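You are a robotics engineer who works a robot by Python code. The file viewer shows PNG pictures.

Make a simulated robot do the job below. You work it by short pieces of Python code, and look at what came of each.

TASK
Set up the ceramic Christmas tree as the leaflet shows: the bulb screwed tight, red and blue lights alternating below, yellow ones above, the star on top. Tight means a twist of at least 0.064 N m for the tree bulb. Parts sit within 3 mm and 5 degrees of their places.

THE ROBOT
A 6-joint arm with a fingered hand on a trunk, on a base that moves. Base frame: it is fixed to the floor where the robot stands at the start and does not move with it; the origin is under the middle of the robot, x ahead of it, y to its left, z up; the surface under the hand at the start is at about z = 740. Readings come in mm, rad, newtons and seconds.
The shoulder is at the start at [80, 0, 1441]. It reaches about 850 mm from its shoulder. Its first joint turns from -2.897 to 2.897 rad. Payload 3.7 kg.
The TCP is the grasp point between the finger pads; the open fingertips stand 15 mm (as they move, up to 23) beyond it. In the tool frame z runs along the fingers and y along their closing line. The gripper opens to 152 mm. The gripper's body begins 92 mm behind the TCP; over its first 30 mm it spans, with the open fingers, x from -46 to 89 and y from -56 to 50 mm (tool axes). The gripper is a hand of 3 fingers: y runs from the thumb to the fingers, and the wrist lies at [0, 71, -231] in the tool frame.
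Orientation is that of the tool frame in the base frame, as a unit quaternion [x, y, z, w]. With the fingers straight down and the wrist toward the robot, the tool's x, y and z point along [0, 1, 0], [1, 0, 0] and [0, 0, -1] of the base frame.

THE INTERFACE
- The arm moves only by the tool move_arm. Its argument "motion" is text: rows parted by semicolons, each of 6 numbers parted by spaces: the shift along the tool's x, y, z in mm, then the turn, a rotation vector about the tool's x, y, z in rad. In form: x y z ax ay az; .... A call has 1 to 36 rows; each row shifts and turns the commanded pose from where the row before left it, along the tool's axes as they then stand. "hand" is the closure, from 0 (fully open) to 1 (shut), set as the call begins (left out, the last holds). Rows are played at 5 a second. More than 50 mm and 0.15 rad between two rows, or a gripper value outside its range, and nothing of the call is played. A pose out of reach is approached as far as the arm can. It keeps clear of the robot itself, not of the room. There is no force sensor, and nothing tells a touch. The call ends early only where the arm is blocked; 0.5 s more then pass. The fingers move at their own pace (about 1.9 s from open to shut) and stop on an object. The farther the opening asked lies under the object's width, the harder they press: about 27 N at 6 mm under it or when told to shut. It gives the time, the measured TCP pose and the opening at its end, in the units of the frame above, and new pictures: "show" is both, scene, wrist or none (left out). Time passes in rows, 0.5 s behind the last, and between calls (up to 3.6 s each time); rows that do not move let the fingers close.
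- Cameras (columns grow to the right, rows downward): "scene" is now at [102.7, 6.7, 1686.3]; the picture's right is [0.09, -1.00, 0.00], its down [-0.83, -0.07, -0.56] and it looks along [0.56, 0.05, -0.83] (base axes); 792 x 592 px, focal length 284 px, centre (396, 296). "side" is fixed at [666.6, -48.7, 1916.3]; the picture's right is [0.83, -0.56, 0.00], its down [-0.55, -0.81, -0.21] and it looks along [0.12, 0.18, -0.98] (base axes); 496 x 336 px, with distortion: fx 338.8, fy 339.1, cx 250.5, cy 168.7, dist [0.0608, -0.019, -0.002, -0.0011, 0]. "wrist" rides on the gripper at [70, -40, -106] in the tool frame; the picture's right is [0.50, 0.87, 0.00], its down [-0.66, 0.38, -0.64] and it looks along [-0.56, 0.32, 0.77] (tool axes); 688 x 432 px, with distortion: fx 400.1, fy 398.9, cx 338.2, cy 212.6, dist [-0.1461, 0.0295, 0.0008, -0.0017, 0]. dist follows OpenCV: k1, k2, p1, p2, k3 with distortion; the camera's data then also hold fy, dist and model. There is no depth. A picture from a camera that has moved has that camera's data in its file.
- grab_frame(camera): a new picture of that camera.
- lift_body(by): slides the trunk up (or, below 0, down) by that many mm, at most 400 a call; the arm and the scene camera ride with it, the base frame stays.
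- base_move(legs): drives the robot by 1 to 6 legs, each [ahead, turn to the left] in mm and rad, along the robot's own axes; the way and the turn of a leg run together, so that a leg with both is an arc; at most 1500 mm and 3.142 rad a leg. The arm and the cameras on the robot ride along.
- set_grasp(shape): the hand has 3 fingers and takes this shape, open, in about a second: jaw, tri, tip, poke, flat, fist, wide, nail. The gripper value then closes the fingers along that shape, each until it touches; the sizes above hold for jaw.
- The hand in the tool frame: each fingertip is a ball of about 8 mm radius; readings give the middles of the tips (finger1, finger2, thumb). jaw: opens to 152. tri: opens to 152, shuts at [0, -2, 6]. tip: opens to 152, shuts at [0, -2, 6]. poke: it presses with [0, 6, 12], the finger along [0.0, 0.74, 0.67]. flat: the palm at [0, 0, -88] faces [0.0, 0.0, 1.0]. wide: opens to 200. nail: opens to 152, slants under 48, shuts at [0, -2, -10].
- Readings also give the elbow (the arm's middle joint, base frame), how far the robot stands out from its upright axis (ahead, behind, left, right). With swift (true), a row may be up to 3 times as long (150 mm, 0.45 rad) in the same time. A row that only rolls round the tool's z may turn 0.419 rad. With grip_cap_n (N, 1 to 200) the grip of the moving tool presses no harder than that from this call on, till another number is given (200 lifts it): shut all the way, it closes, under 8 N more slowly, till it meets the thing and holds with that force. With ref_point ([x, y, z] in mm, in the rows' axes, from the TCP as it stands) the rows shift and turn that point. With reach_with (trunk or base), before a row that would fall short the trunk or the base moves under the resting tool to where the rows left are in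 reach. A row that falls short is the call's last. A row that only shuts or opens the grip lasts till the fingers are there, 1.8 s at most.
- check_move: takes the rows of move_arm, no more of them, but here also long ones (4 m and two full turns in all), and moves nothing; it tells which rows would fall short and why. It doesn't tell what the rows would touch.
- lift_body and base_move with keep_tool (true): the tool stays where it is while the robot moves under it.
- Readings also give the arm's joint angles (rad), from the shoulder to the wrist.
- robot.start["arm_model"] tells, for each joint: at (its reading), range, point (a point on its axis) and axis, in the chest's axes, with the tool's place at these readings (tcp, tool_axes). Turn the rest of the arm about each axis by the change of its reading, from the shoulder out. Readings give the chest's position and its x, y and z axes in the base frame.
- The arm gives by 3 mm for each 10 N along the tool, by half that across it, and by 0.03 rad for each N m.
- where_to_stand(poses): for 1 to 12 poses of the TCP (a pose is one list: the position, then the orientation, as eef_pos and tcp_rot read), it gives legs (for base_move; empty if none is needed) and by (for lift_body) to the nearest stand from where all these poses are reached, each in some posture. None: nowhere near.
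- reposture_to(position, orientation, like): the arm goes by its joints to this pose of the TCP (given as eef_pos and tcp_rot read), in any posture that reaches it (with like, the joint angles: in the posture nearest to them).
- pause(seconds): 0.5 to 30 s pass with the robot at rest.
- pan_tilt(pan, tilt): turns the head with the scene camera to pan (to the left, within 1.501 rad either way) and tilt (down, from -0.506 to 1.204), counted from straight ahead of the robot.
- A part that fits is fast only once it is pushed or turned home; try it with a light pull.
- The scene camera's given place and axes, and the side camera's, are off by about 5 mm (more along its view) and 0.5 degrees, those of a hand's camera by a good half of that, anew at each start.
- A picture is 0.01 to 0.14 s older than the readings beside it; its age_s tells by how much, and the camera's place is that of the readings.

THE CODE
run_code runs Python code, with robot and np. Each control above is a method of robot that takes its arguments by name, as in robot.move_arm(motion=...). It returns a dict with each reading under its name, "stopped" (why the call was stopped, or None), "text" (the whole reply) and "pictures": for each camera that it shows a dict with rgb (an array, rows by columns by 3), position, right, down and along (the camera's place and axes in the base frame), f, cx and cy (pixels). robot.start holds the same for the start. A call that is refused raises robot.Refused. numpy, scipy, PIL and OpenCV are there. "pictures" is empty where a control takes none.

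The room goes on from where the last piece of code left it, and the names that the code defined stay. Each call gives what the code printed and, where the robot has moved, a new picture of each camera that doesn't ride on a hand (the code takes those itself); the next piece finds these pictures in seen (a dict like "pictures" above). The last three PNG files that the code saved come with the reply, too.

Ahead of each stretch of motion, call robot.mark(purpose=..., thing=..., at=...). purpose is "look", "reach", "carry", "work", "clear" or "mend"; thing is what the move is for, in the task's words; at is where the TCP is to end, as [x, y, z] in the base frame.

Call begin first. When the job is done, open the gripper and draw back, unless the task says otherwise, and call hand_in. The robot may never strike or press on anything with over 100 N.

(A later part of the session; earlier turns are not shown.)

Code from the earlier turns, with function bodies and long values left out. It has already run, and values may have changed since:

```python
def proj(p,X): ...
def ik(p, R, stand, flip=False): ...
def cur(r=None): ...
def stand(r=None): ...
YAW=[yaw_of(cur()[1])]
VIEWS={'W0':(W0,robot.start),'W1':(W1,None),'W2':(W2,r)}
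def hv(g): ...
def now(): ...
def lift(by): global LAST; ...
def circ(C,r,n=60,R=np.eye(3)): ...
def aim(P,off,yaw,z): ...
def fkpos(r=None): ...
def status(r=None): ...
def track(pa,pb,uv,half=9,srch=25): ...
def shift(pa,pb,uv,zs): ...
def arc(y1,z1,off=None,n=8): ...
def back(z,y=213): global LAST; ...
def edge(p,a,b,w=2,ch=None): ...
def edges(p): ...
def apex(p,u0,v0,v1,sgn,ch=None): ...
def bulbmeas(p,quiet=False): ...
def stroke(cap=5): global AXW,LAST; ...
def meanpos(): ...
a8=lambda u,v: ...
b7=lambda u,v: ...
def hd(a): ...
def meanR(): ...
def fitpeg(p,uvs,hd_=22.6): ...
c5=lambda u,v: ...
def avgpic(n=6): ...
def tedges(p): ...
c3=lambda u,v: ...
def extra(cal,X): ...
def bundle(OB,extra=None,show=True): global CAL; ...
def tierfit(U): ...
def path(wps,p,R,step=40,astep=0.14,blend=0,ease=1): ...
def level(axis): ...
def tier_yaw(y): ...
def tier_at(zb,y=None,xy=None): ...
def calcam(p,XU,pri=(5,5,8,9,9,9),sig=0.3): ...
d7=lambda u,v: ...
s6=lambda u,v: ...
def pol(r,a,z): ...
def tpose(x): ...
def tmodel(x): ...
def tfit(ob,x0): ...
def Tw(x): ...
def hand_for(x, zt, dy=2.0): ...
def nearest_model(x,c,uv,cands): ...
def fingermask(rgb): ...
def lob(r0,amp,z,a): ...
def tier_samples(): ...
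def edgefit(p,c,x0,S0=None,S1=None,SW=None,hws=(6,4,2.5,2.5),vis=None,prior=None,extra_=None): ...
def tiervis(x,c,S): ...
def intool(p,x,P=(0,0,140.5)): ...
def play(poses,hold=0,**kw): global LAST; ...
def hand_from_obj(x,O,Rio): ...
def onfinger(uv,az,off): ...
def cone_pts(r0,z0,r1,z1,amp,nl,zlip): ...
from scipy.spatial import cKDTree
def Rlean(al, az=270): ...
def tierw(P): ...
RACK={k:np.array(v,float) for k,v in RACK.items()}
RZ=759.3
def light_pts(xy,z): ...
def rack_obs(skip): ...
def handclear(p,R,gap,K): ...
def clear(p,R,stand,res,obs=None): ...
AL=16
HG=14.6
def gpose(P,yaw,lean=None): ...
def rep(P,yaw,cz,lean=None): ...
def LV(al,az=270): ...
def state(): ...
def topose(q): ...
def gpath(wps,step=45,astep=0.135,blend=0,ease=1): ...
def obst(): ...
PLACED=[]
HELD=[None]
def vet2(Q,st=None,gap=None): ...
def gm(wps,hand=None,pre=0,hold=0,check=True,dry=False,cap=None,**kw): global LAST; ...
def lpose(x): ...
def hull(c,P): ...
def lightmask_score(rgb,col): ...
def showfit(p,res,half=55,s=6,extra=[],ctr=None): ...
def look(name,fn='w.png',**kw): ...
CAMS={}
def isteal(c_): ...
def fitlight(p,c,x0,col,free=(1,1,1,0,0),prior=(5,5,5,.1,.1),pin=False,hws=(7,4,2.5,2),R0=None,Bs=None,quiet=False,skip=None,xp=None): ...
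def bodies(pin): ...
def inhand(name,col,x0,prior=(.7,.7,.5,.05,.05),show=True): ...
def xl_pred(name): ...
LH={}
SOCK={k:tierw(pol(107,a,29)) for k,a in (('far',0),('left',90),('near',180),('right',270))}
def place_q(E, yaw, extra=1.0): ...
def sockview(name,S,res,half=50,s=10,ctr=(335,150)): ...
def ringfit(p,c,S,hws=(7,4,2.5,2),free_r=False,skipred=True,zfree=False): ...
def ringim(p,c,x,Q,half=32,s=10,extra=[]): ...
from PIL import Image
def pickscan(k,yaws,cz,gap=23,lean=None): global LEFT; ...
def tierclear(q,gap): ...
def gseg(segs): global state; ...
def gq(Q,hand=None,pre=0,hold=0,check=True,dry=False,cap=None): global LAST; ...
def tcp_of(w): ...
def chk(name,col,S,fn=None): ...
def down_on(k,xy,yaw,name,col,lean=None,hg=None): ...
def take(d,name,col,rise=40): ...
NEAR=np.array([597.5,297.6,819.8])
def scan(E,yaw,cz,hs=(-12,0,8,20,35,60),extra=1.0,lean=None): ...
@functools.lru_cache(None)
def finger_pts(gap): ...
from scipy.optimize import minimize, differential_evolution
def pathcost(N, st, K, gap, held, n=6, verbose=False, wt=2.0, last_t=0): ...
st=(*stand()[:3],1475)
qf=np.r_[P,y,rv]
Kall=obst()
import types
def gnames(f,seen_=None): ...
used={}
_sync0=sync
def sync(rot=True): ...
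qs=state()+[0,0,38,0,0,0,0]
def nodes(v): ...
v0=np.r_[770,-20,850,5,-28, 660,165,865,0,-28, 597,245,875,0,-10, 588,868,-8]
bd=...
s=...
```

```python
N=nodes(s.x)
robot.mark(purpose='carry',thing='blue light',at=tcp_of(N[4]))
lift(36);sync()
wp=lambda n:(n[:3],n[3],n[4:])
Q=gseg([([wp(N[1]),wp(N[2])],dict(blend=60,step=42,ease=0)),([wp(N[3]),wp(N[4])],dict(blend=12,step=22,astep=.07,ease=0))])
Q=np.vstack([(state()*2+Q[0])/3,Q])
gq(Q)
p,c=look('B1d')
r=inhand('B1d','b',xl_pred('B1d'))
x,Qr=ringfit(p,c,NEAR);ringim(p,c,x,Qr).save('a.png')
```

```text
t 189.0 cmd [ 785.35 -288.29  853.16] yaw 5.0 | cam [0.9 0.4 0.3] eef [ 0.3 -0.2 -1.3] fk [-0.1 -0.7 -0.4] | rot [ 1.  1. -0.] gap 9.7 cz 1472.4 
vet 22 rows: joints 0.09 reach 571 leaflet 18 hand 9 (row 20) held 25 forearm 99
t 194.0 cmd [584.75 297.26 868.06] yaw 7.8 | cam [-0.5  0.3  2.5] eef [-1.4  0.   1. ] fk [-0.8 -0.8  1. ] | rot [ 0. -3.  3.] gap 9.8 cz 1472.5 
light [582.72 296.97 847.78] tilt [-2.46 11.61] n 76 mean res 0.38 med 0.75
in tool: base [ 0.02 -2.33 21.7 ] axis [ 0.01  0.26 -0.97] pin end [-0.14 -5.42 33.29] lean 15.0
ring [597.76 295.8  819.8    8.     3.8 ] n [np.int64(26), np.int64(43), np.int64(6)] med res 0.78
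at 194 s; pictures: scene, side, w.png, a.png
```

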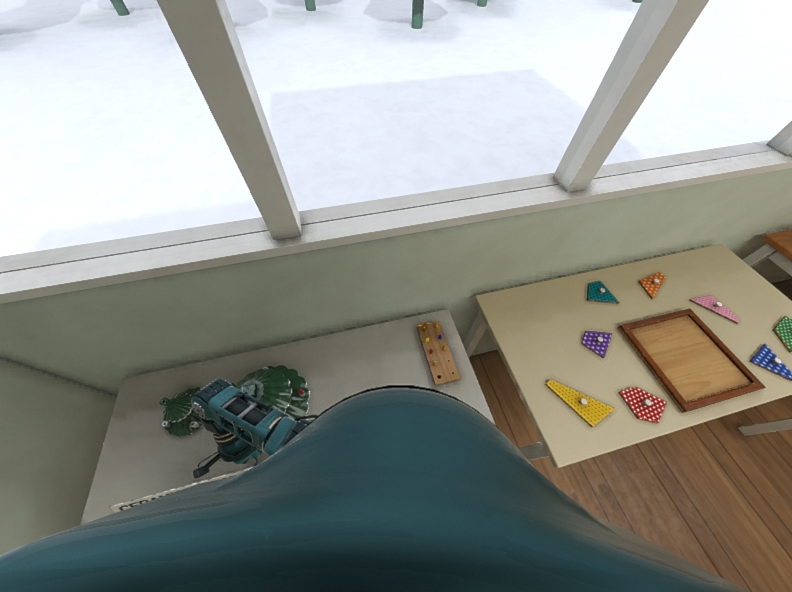

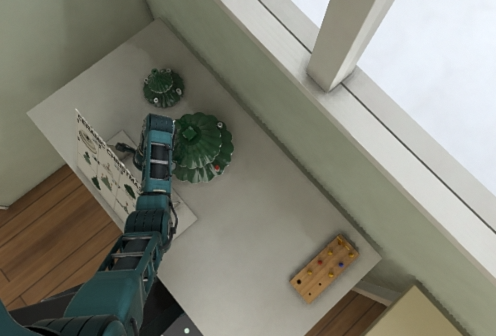

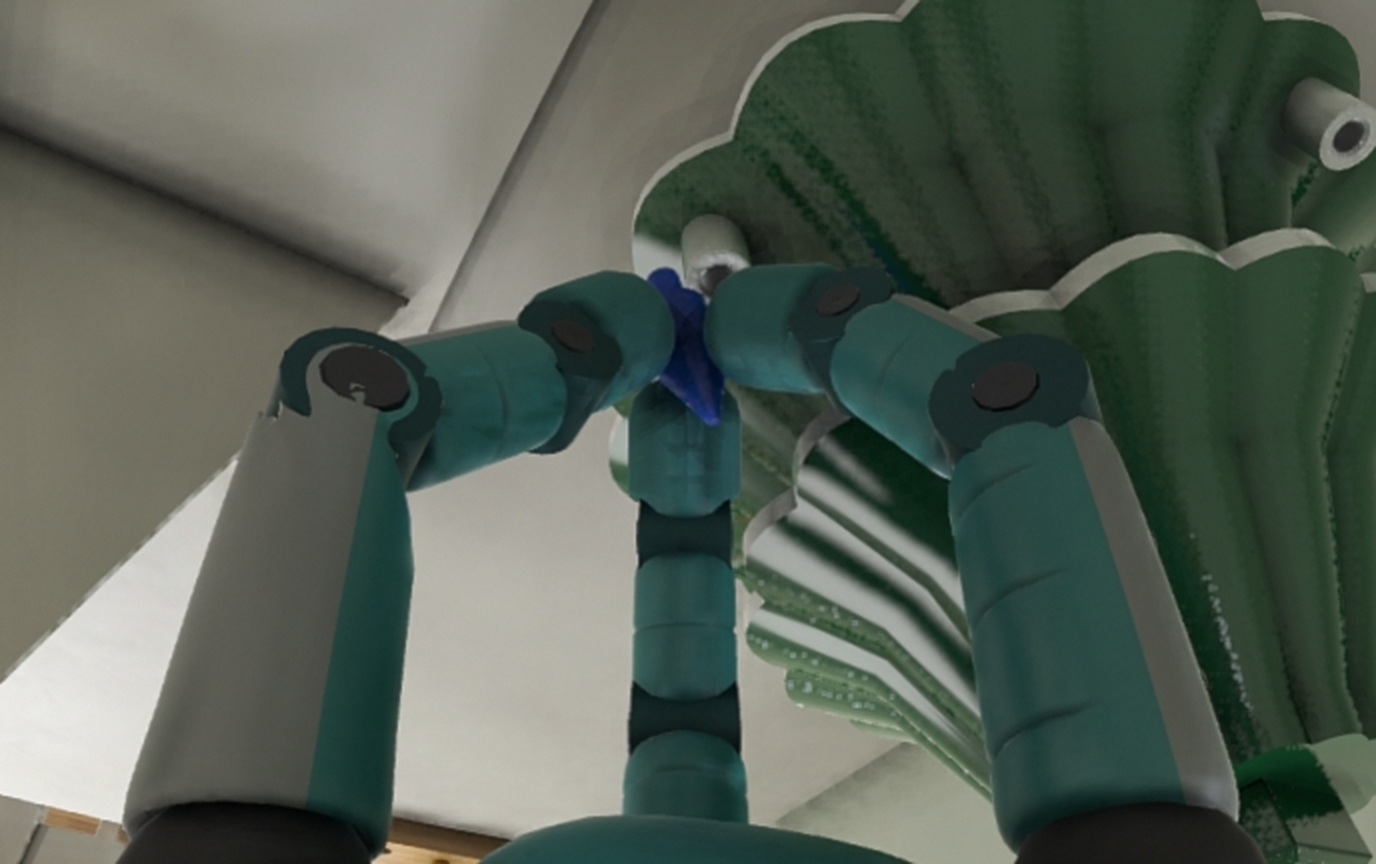

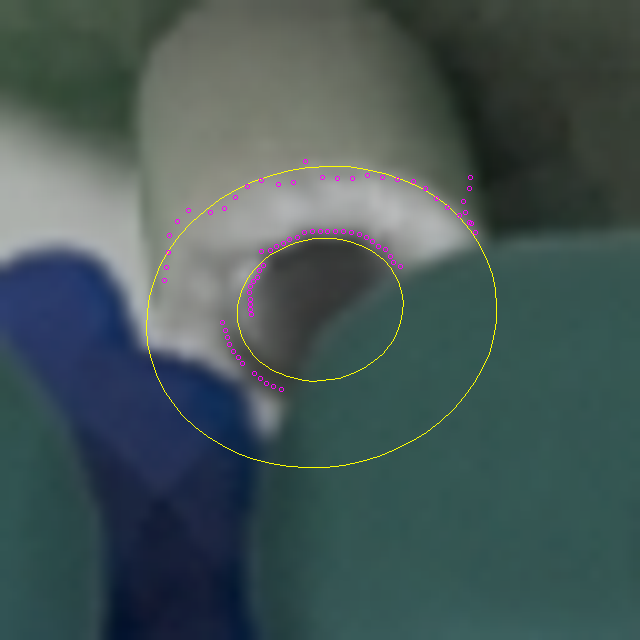

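```python
r=inhand('B1c','b',xl_pred('B1c'),prior=(1,1,1,.06,.06));LH['O']=np.array([0.11,-2.38,20.46]);LH['A']=np.array([0.012,0.243,-0.970]);LH['A']/=np.linalg.norm(LH['A']);HELD[0]=np.array([LH['O']-12*LH['A']])
xl,_=ringfit(p,c,np.array([*SOCK['left'][:2],819.8]))
sync();w=place_q(np.array([597.5,296.3,819.8+3.5]),7.85,0.5)
robot.mark(purpose='carry',thing='blue light',at=tcp_of(w))
Q=gseg([([(w[0]+[-2,0,3],7.85,w[2]*.9),w],dict(step=5,astep=.06,ease=0))])
for q in Q: print(q.round(2),round(tierclear(q,10),1))
gq(Q)
p,c=look('B1e')
def overlay(name,S,fn='a.png',half=40,s=12):
    p=VIEWS[name][0];c,t,R=CAMS[name];x=xl_pred(name);Rl,o=lpose(x);Hs=[hull(c,B@Rl.T+o) for B in bodies(True)]
    ex=[(proj(c,circ(S,8)),(255,255,0)),(proj(c,circ(np.array(S)-[0,0,.9],3.8)),(255,255,0)),(proj(c,circ(np.array(S)-[0,0,17],8)),(255,160,0))]
    showfit(p,(x,np.zeros((0,2)),Hs),half=half,s=s,ctr=(333,140),extra=ex).save(fn);E=o-12*Rl[:,2];print('pin end',E,'to socket',np.array(S)-E,'tilt',np.degrees(x[3:]));return np.array(S)-E
x,Qr=ringfit(p,c,np.array([597.5,296.3,819.8]));xl,_=ringfit(p,c,np.array([*SOCK['left'][:2],819.8]))
d=overlay('B1e',x[:3])
```

```text
light [ 788.91 -288.21  796.45] tilt [-0.7  -1.62] n 73 mean res -0.03 med 0.18
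in tool: base [-0.14 -2.27 20.9 ] axis [ 0.01  0.25 -0.97] pin end [-0.26 -5.25 32.52] lean 14.4
ring [688.18 416.93 819.8    8.     3.8 ] n [np.int64(50), np.int64(72), np.int64(13)] med res 0.20
[587.28 296.74 860.25   7.96  -0.11   0.    -0.  ] 9.9
[590.37 296.33 856.92   7.91  -0.16   0.01  -0.  ] 7.1
[593.47 295.91 853.59   7.86  -0.22   0.01  -0.  ] 4.2
[596.12 295.82 849.89   7.85  -0.25   0.01   0.  ] 2.1
vet 4 rows: joints 0.18 reach 553 leaflet 12 hand 2 (row 3) held 5 forearm 99
t 195.3 cmd [594.63 295.54 855.7 ] yaw 7.8 | cam [-0.7  1.1 -0. ] eef [-0.   2.  -0.6] fk [ 0.4 -0.  -0.7] | rot [-1.  3. -0.] gap 9.7 cz 1472.5 
ring [597.95 297.45 819.8    8.     3.8 ] n [np.int64(27), np.int64(43), np.int64(11)] med res 0.57
ring [688.79 418.32 819.8    8.     3.8 ] n [np.int64(72), np.int64(72), np.int64(14)] med res 0.20
pin end [597.3  297.27 822.85] to socket [ 0.65  0.18 -3.05] tilt [-0.01 -0.33]
at 195 s; pictures: scene, side, w.png, a.png
```

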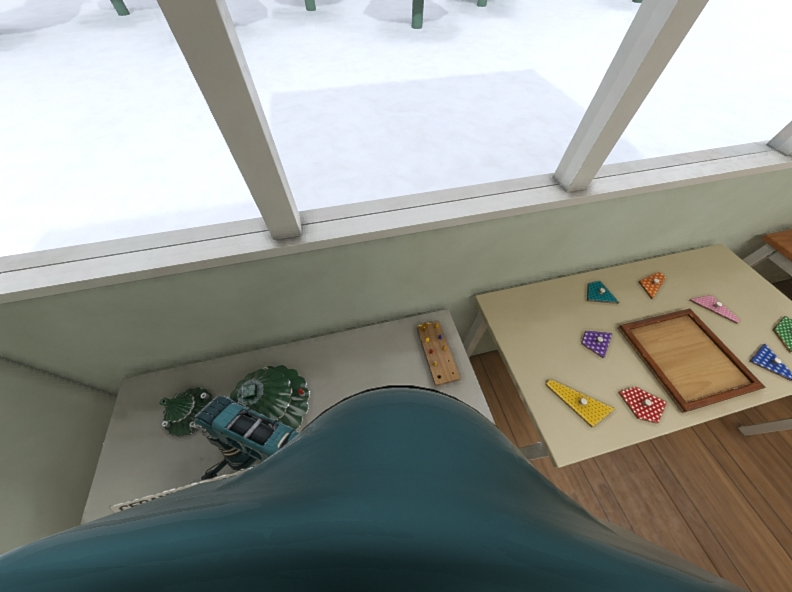

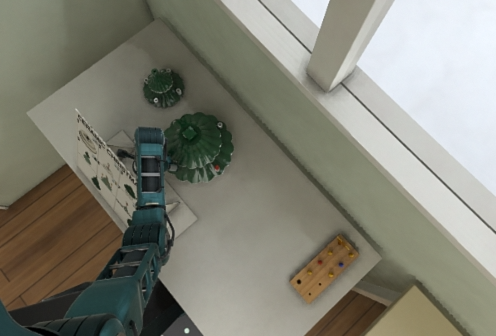

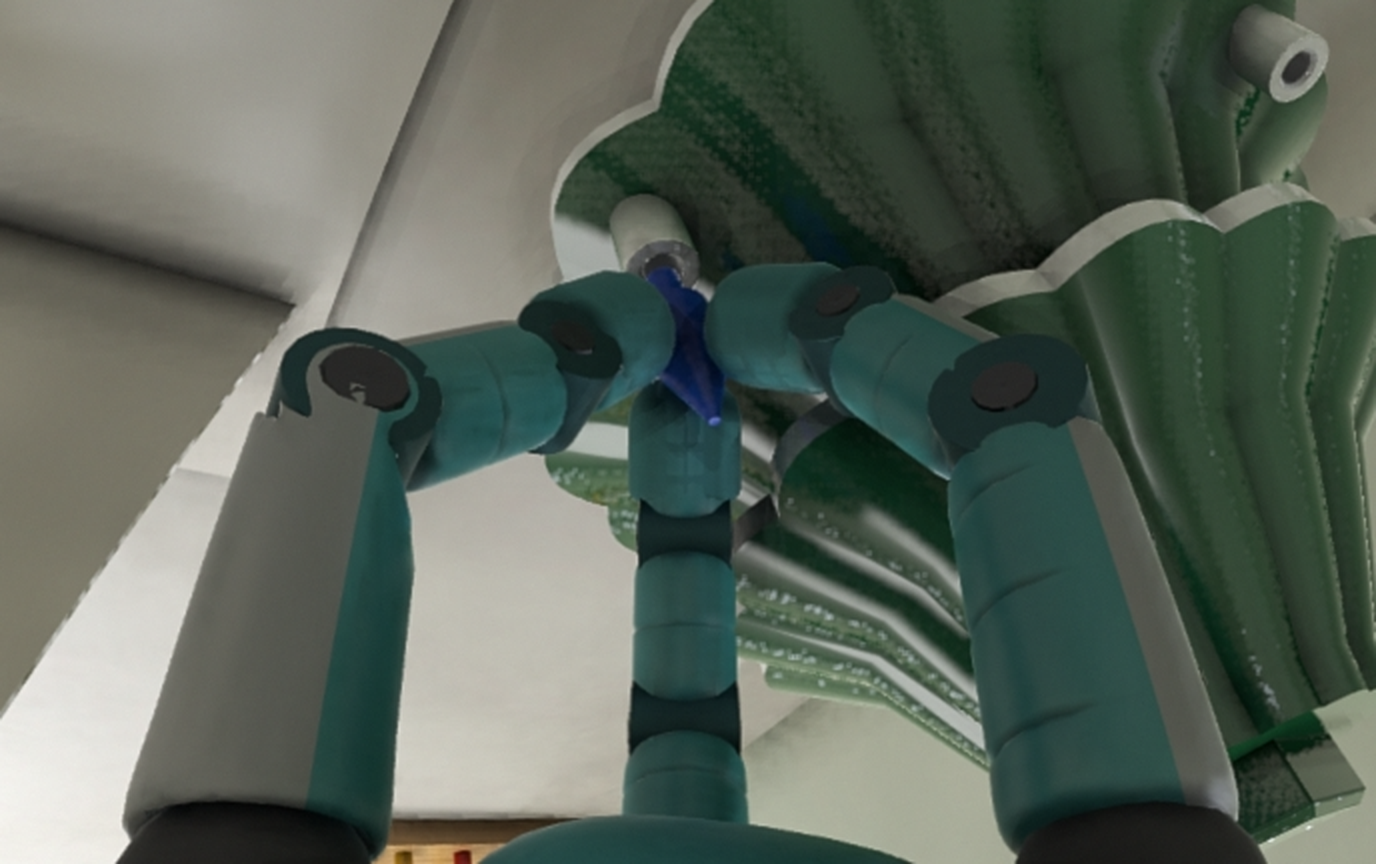

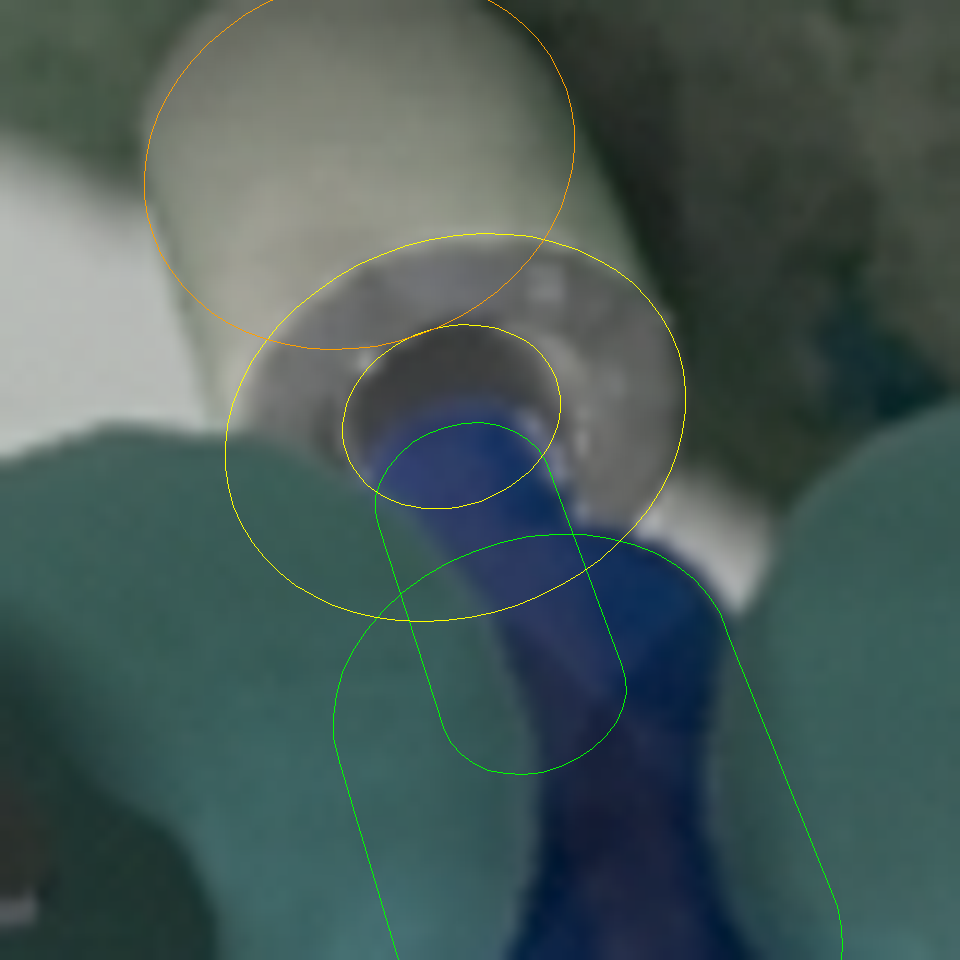

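```python
def insert(d,name,col,press=2.2):
    nm={'r':'red','b':'blue','y':'yellow'}[col]+' light'
    sync(False);q=state();z0=meanpos()[2]
    w1=(q[:3]+[d[0],d[1],min(d[2]+1.5,0)],q[3],q[4:]);w2_=(q[:3]+[d[0],d[1],d[2]-12-press],q[3],q[4:])
    Q=gseg([([w1],dict(step=5)),([w2_],dict(step=4,ease=0))])
    robot.mark(purpose='work',thing=nm,at=tcp_of(w2_));gq(Q,check=False)
    print('moved %.1f of %.1f'%(meanpos()[2]-z0,d[2]-12));p,c=look(name)
    Image.fromarray(p['rgb'][100:230,280:400]).resize((840,910),Image.LANCZOS).save('a.png')
insert(d*[1,.5,1],'B1f','b')
```

```text
vet 5 rows: joints 0.29 reach 556 leaflet 16 hand -2 (row 4) held 1 forearm 99
t 196.8 cmd [595.17 296.65 838.01] yaw 7.8 | cam [ 1.9 -2.   1.6] eef [-0.1 -1.1  0.5] fk [ 0.9 -1.4  1.5] | rot [-1.  2. -0.] gap 9.9 cz 1472.5 
moved -16.1 of -15.1
at 197 s; pictures: scene, side, w.png, a.png
```

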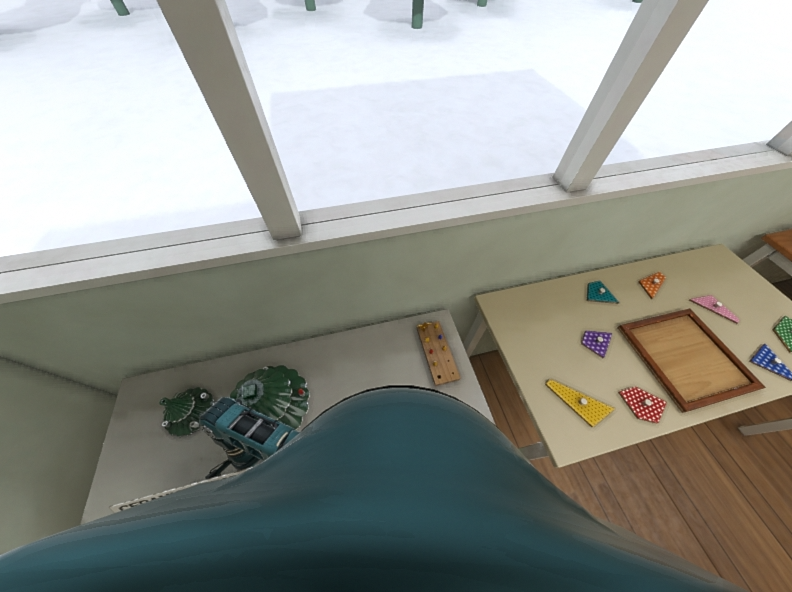

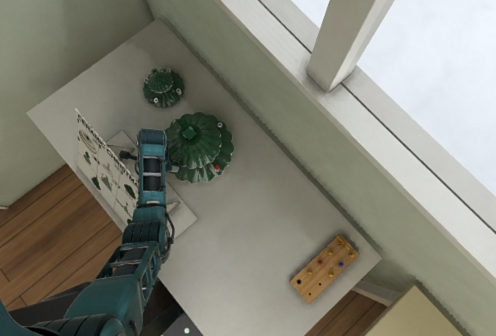

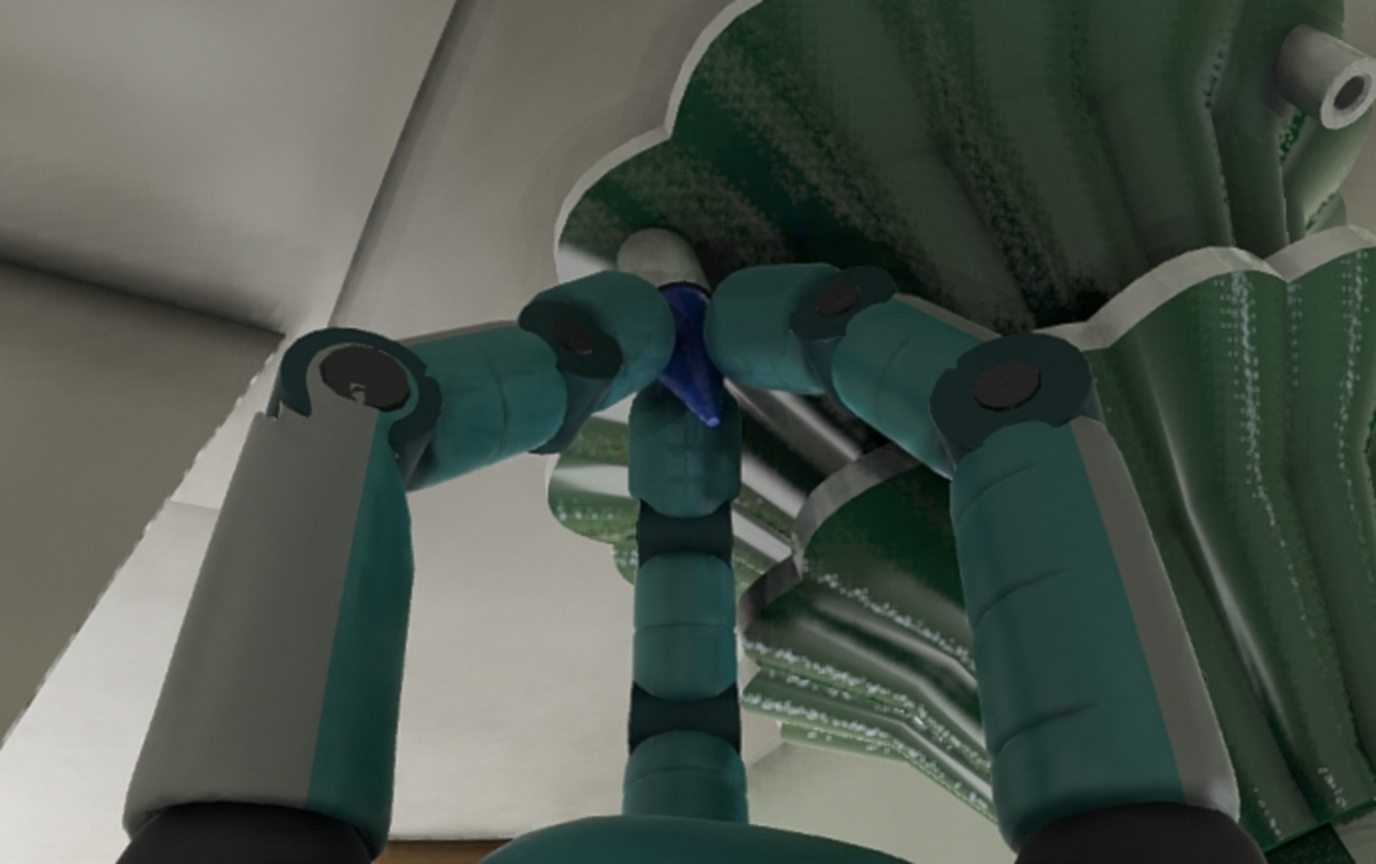

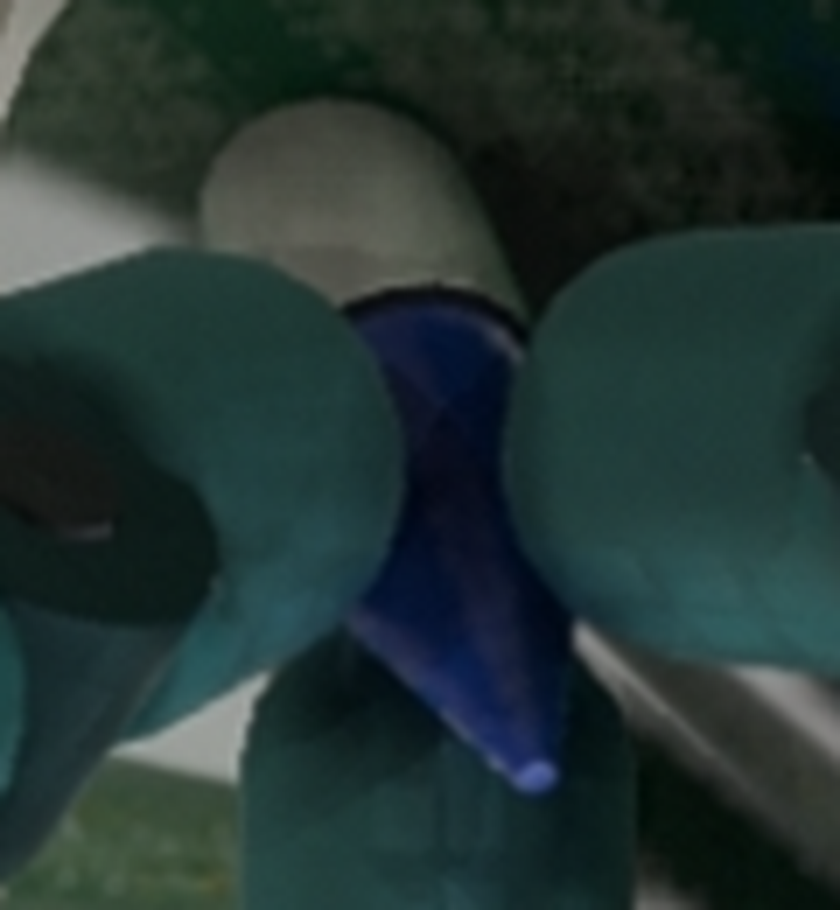

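```python
FAR=np.array([809.3,327.0,819.8]);LEFTS=np.array([688.7,418.1,819.8])
for cz in (1300,1335,1365,1390):
    print(cz,'far',scan(FAR,187.85,cz,hs=(-12,8,35,60)));print(cz,'left',scan(LEFTS,-82.15,cz,hs=(-12,8,35,60)))
pickscan('b3',range(20,160,10),1345)
pickscan('r2',range(-170,0,10),1345)
```

```text
1300 far -12: m0.53 c67 t1.6 | 8: m0.51 c67 t4.2 | 35: m0.49 c70 t12.5 | 60: m0.45 c75 t28.2
1300 left -12: m0.53 c31 t0.5 | 8: m0.51 c31 t2.7 | 35: m0.49 c34 t11.3 | 60: m0.45 c40 t27.1
1335 far -12: m0.58 c104 t1.6 | 8: m0.55 c97 t4.2 | 35: m0.52 c94 t12.5 | 60: m0.49 c95 t28.2
1335 left -12: m0.58 c70 t0.5 | 8: m0.55 c65 t2.7 | 35: m0.52 c64 t11.3 | 60: m0.50 c66 t27.1
1365 far x | 8: m0.51 c136 t4.2 | 35: m0.56 c123 t12.5 | 60: m0.52 c119 t28.2
1365 left -12: m0.38 c123 t0.5 | 8: m0.59 c103 t2.7 | 35: m0.55 c95 t11.3 | 60: m0.53 c93 t27.1
1390 far x | x | 35: m0.53 c156 t12.5 | 60: m0.56 c145 t28.2
1390 left x | 8: m0.23 c142 t2.7 | 35: m0.59 c127 t11.3 | 60: m0.55 c119 t27.1
b3 20 hand -2.4 m0.42 d602 c255 j7 -0.8 | up m0.17 d579 c238 j7 -0.8
b3 30 hand 3.9 m0.47 d602 c254 j7 -0.9 | up m0.22 d579 c238 j7 -1.0
b3 40 hand 9.6 m0.48 d601 c253 j7 -1.1 | up m0.28 d578 c237 j7 -1.2
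b3 50 hand 10.8 m0.49 d601 c252 j7 -1.2 | up m0.35 d578 c237 j7 -1.3
b3 60 hand 7.2 m0.50 d601 c251 j7 -1.4 | up m0.42 d578 c236 j7 -1.5
b3 70 hand 4.3 m0.50 d600 c251 j7 -1.6 | up m0.49 d577 c236 j7 -1.7
b3 80 hand 3.9 m0.51 d600 c250 j7 -1.7 | up m0.55 d577 c235 j7 -1.8
b3 90 hand 6.0 m0.52 d600 c249 j7 -1.9 | up m0.62 d576 c235 j7 -2.0
b3 100 hand -1.0 m0.53 d599 c249 j7 -2.1 | up m0.68 d576 c235 j7 -2.2
b3 110 hand -5.1 m0.54 d599 c248 j7 -2.2 | up m0.68 d576 c234 j7 -2.3
b3 120 hand -1.9 m0.54 d599 c248 j7 -2.4 | up m0.50 d575 c234 j7 -2.5
b3 130 hand 3.3 m0.37 d598 c247 j7 -2.6 | up m0.32 d575 c234 j7 -2.7
b3 140 hand 9.5 m0.16 d598 c247 j7 -2.8 | up m0.13 d575 c234 j7 -2.9
b3 150 hand 11.0 m-0.05 d598 c247 j7 -3.1 | up m-0.06 d575 c234 j7 -3.1
r2 -170 hand -8.9 m0.49 d545 c181 j7 2.5 | up m0.45 d519 c181 j7 2.6
r2 -160 hand -2.9 m0.67 d545 c182 j7 2.3 | up m0.55 d519 c181 j7 2.4
r2 -150 hand 3.5 m0.66 d545 c182 j7 2.2 | up m0.49 d520 c181 j7 2.2
r2 -140 hand 9.1 m0.60 d545 c182 j7 2.0 | up m0.43 d520 c182 j7 2.1
r2 -130 hand 10.4 m0.53 d546 c183 j7 1.8 | up m0.37 d520 c182 j7 1.9
r2 -120 hand 6.7 m0.46 d546 c183 j7 1.7 | up m0.30 d521 c182 j7 1.7
r2 -110 hand 4.1 m0.39 d547 c183 j7 1.5 | up m0.23 d521 c182 j7 1.6
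r2 -100 hand 4.0 m0.32 d547 c184 j7 1.4 | up m0.16 d522 c183 j7 1.4
r2 -90 hand 6.5 m0.26 d547 c184 j7 1.2 | up m0.10 d522 c183 j7 1.3
r2 -80 hand 8.4 m0.19 d548 c184 j7 1.0 | up m0.03 d522 c183 j7 1.1
r2 -70 hand 5.0 m0.14 d548 c184 j7 0.9 | up m-0.03 d523 c183 j7 0.9
r2 -60 hand 4.0 m0.09 d548 c184 j7 0.7 | up m-0.08 d523 c183 j7 0.7
r2 -50 hand 5.7 m0.05 d548 c185 j7 0.5 | up m-0.12 d523 c184 j7 0.5
r2 -40 hand 9.3 m0.02 d549 c185 j7 0.3 | up m-0.15 d523 c183 j7 0.3
r2 -30 hand 10.7 m0.01 d549 c184 j7 0.1 | up m-0.16 d523 c183 j7 0.1
r2 -20 hand 5.6 m0.01 d549 c184 j7 -0.1 | up m-0.17 d523 c183 j7 -0.1
r2 -10 hand -0.4 m0.02 d549 c184 j7 -0.3 | up m-0.15 d523 c183 j7 -0.3
at 197 s; pictures: none, as the robot has not moved
```

```python
HELD[0]=None;PLACED.append(light_pts([597.7,297.0],819.8))
sync(False);q=state();print(q);CZ2=1338;dz=stand()[3]-CZ2
hov=np.r_[RACK['b3'],RZ+HG+45+dz]
segs=[([(q[:3]+[-1,0,9],q[3],q[4:])],dict(step=10)),([(q[:3]+[-3,-.3,22],q[3],LV(9))],dict(step=14,astep=.1)),([(q[:3]+[-9,-3,33],q[3],LV(4))],dict(step=14,astep=.1)),
 ([([590,250,878],-5,LV(4)),([660,165,868],-5,LV(16))],dict(blend=12,step=30,astep=.09,ease=0)),([([800,10,872],15,LV(17)),([880,-160,925],35,LV(16)),(hov,46,LV(AL))],dict(blend=80,step=45,ease=0))]
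Q=gseg(segs);Q=np.vstack([Q[:-1],(Q[-2]+2*Q[-1])/3,Q[-1]])
def audit(Q,gap,sub=1):
    st=stand();KP=cKDTree(np.vstack(PLACED));Qa=np.vstack([state(),Q])
    for a,b in zip(Qa[:-1],Qa[1:]):
        for t in np.arange(1,sub+1)/sub:
            x=a*(1-t)+b*t;p_,R_=topose(x);r_1=ik(p_,R_,st)
            print(x[:4].round(0),'lean %.0f'%np.degrees(np.linalg.norm(x[4:])),'x' if r_1 is None else 'j %.2f d %.0f leaf %.0f'%(r_1[3],r_1[4],clear(p_,R_,st,r_1)),'tier %.1f placed %.1f'%(tierclear(x,gap),handclear(p_,R_,gap,KP)))
audit(Q,21)
```

```text
[597.56 295.4  833.39   7.85  -0.25   0.01   0.  ]
[597. 295. 842.   8.] lean 15 j 0.31 d 548 leaf 18 tier -0.8 placed 3.4
[595. 295. 855.   8.] lean 9 j 0.22 d 551 leaf 17 tier 1.9 placed 6.7
[589. 292. 866.   8.] lean 4 j 0.14 d 552 leaf 18 tier 7.3 placed 11.8
[589. 275. 871.   3.] lean 4 j 0.12 d 536 leaf 18 tier 7.8 placed 13.5
[590. 258. 876.  -2.] lean 4 j 0.10 d 520 leaf 16 tier 14.4 placed 25.5
[603. 234. 876.  -5.] lean 6 j 0.09 d 505 leaf 22 tier 12.8 placed 46.8
[622. 211. 873.  -5.] lean 9 j 0.08 d 496 leaf 30 tier 12.6 placed 71.4
[641. 188. 871.  -5.] lean 13 j 0.09 d 488 leaf 38 tier 21.1 placed 60.3
[660. 165. 868.  -5.] lean 16 j 0.10 d 482 leaf 48 tier 30.1 placed 47.8
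[689. 133. 869.  -1.] lean 16 j 0.04 d 483 leaf 72 tier 55.6 placed 51.7
[718. 101. 870.   3.] lean 16 j 0.01 d 487 leaf 99 tier 84.3 placed 75.5
[747.  69. 870.   7.] lean 17 j -0.01 d 495 leaf 121 tier 117.4 placed 108.6
[774.  36. 873.  12.] lean 17 j -0.01 d 505 leaf 137 tier 152.3 placed 145.2
[799.   1. 878.  16.] lean 17 j -0.01 d 513 leaf 147 tier 187.8 placed 183.4
[820. -35. 887.  20.] lean 17 j 0.00 d 522 leaf 160 tier 229.8 placed 223.2
[839. -73. 898.  25.] lean 17 j 0.02 d 530 leaf 179 tier 273.2 placed 266.9
[ 856. -111.  910.   29.] lean 16 j 0.05 d 540 leaf 202 tier 315.0 placed 309.1
[ 870. -150.  921.   34.] lean 16 j 0.10 d 550 leaf 228 tier 357.3 placed 351.5
[ 878. -191.  932.   38.] lean 16 j 0.16 d 559 leaf 255 tier 399.5 placed 393.7
[ 879. -232.  943.   42.] lean 16 j 0.22 d 566 leaf 281 tier 440.0 placed 434.8
[ 878. -260.  950.   45.] lean 16 j 0.27 d 572 leaf 299 tier 467.1 placed 462.3
[ 878. -274.  953.   46.] lean 16 j 0.29 d 575 leaf 310 tier 480.7 placed 476.1
at 197 s; pictures: none, as the robot has not moved
```

```python
segs[3]=([([590,250,878],-5,LV(4)),([660,165,862],-5,LV(16))],dict(blend=12,step=30,astep=.09,ease=0))
segs[4]=([([800,10,850],15,LV(17)),([880,-160,915],35,LV(16)),(hov,46,LV(AL))],dict(blend=80,step=45,ease=0))
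segs[0]=([(q[:3]+[-1.5,0,9],q[3],q[4:])],dict(step=10))
Q=gseg(segs);Q=np.vstack([Q[:-1],(Q[-2]+2*Q[-1])/3,Q[-1]])
assert gq(Q,hand=hv(21),dry=True)
robot.mark(purpose='clear',thing='blue light',at=tcp_of(Q[2]))
gq(Q[:3],hand=hv(21),pre=1)
p,c=look('B1g',fn='b.png')
robot.mark(purpose='reach',thing='blue light',at=tcp_of(Q[-1]-[0,0,dz,0,0,0,0]))
gq(Q[3:],hand=hv(26))
lift(-dz)
p,c=look('B3a')
res=fitlight(p,c,[*RACK['b3'],RZ,0,0],'b',free=(1,1,0,0,0));showfit(p,res).save('a.png')
```

```text
vet 23 rows: joints 0.05 reach 575 leaflet 17 hand -0 (row 0) held 99 forearm 99
vet 3 rows: joints 0.14 reach 552 leaflet 17 hand -0 (row 0) held 99 forearm 99
t 198.9 cmd [588.15 292.34 872.38] yaw 7.8 | cam [0.3 0.1 0.9] eef [ 0.9  0.3 -0.4] fk [ 0.1 -0.6  0.4] | rot [ 7.  2. -4.] gap 21.3 cz 1472.5 
vet 20 rows: joints 0.05 reach 575 leaflet 17 hand 6 (row 0) held 99 forearm 99
t 203.3 cmd [ 877.05 -275.49  959.17] yaw 46.0 | cam [ 0.3 -3.5 -2.3] eef [-0.3 -3.3 -4.1] fk [-0.2 -3.7 -3.4] | rot [-0.  1. -4.] gap 25.6 cz 1472.5 
t 205.5 cmd [ 877.05 -275.49  824.67] yaw 46.0 | cam [-1.5 -2.5 -3. ] eef [-1.1 -2.5 -4.1] fk [-0.2 -2.3 -4.3] | rot [ 1.  0. -5.] gap 25.6 cz 1338.3 
light [ 878.07 -274.96  759.3 ] tilt [0. 0.] n 114 mean res 0.17 med 0.20
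at 205 s; pictures: scene, side, b.png, w.png, a.png
```

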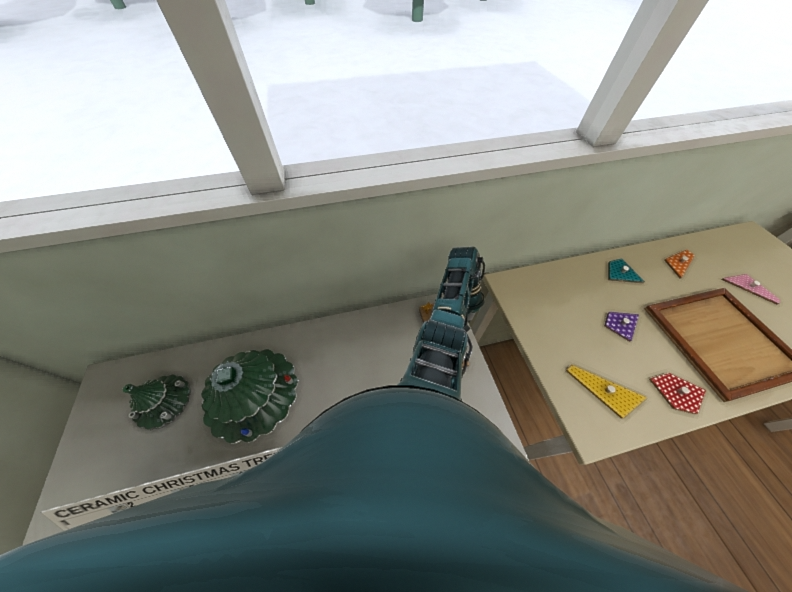

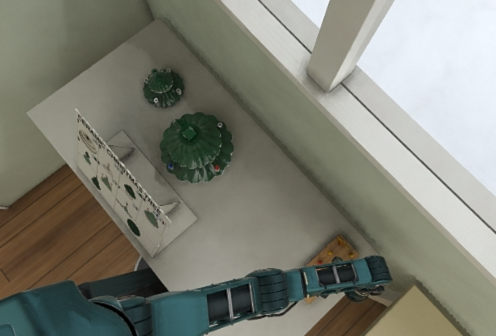

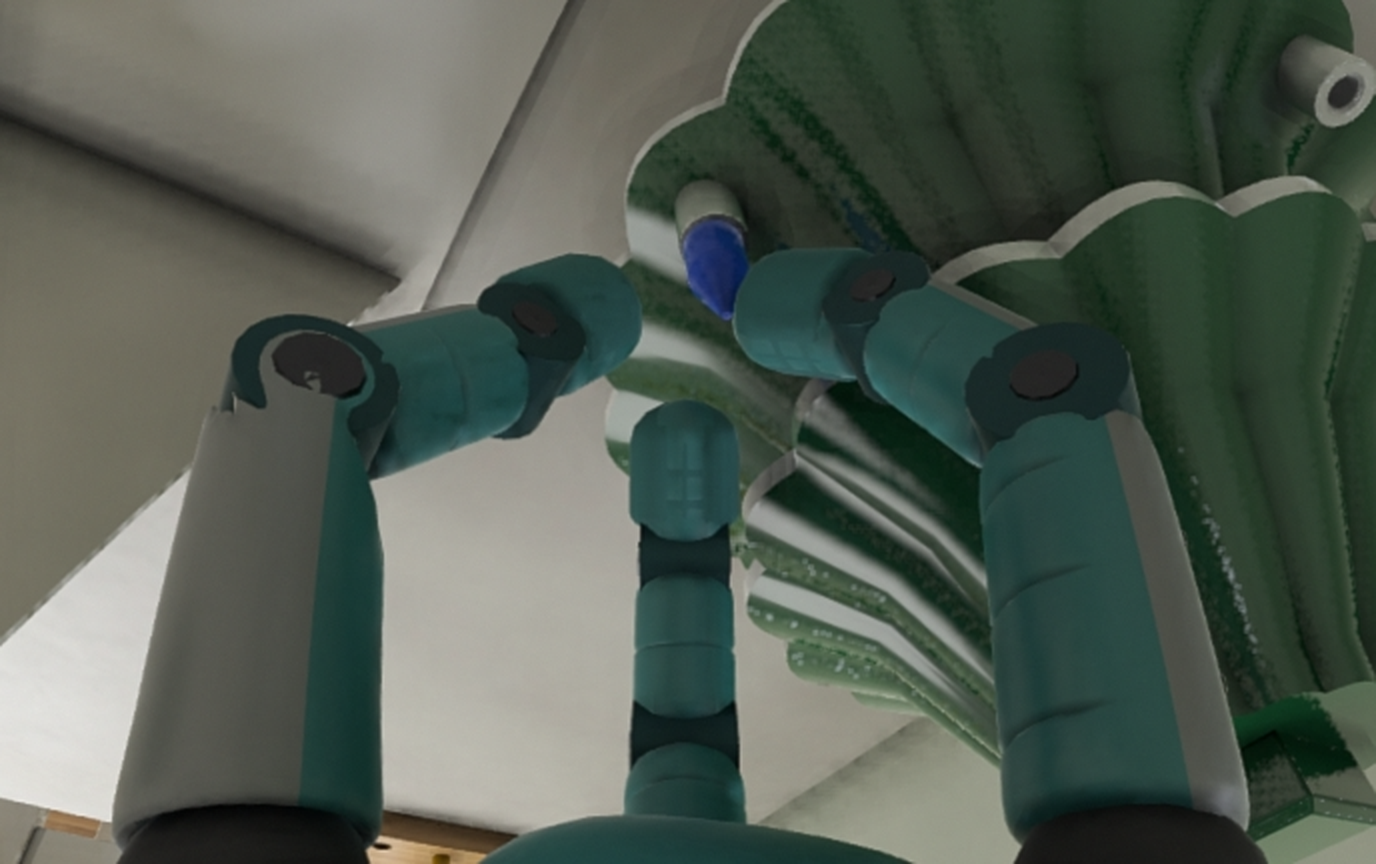

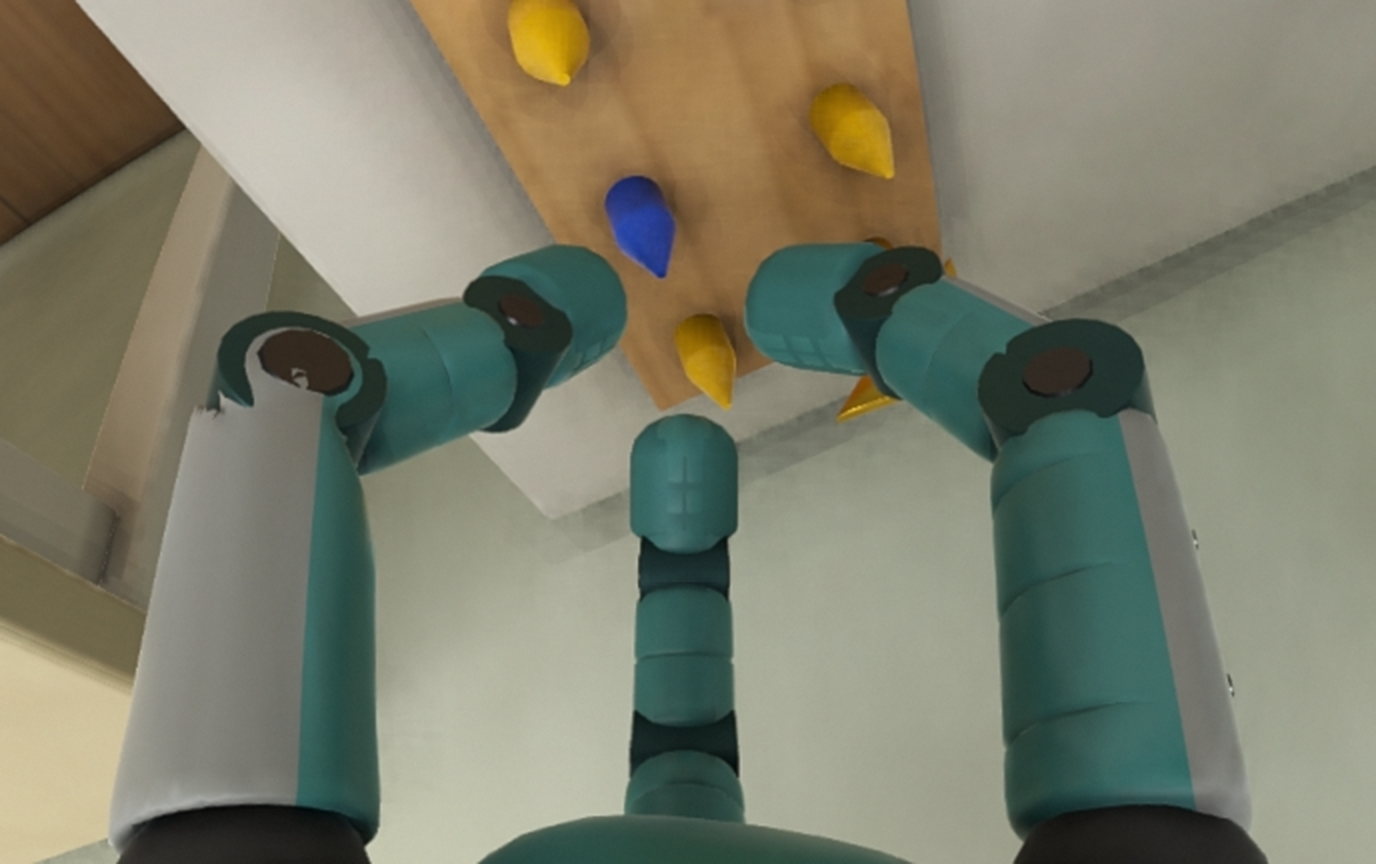

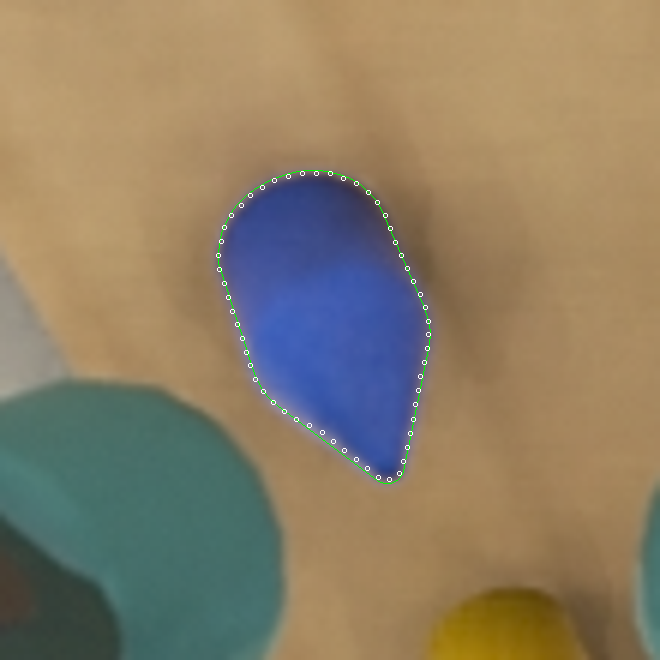

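```python
d=down_on('b3',res[0][:2],46,'B3b','b')
```

```text
vet 4 rows: joints 0.34 reach 598 leaflet 235 hand 12 (row 3) held 99 forearm 99
t 206.8 cmd [ 876.92 -276.15  779.67] yaw 46.0 | cam [-0.   0.1  2. ] eef [0.6 1.7 2.2] fk [-0.1  1.6 -0.2] | rot [1. 2. 5.] gap 23.2 cz 1338.3 
light [ 879.4  -274.74  759.3 ] tilt [0. 0.] n 121 mean res 0.12 med 0.30
G now [ 878.22 -273.82  775.23] off [ 1.18 -0.92 -1.33]
at 207 s; pictures: scene, side, w.png, a.png
```

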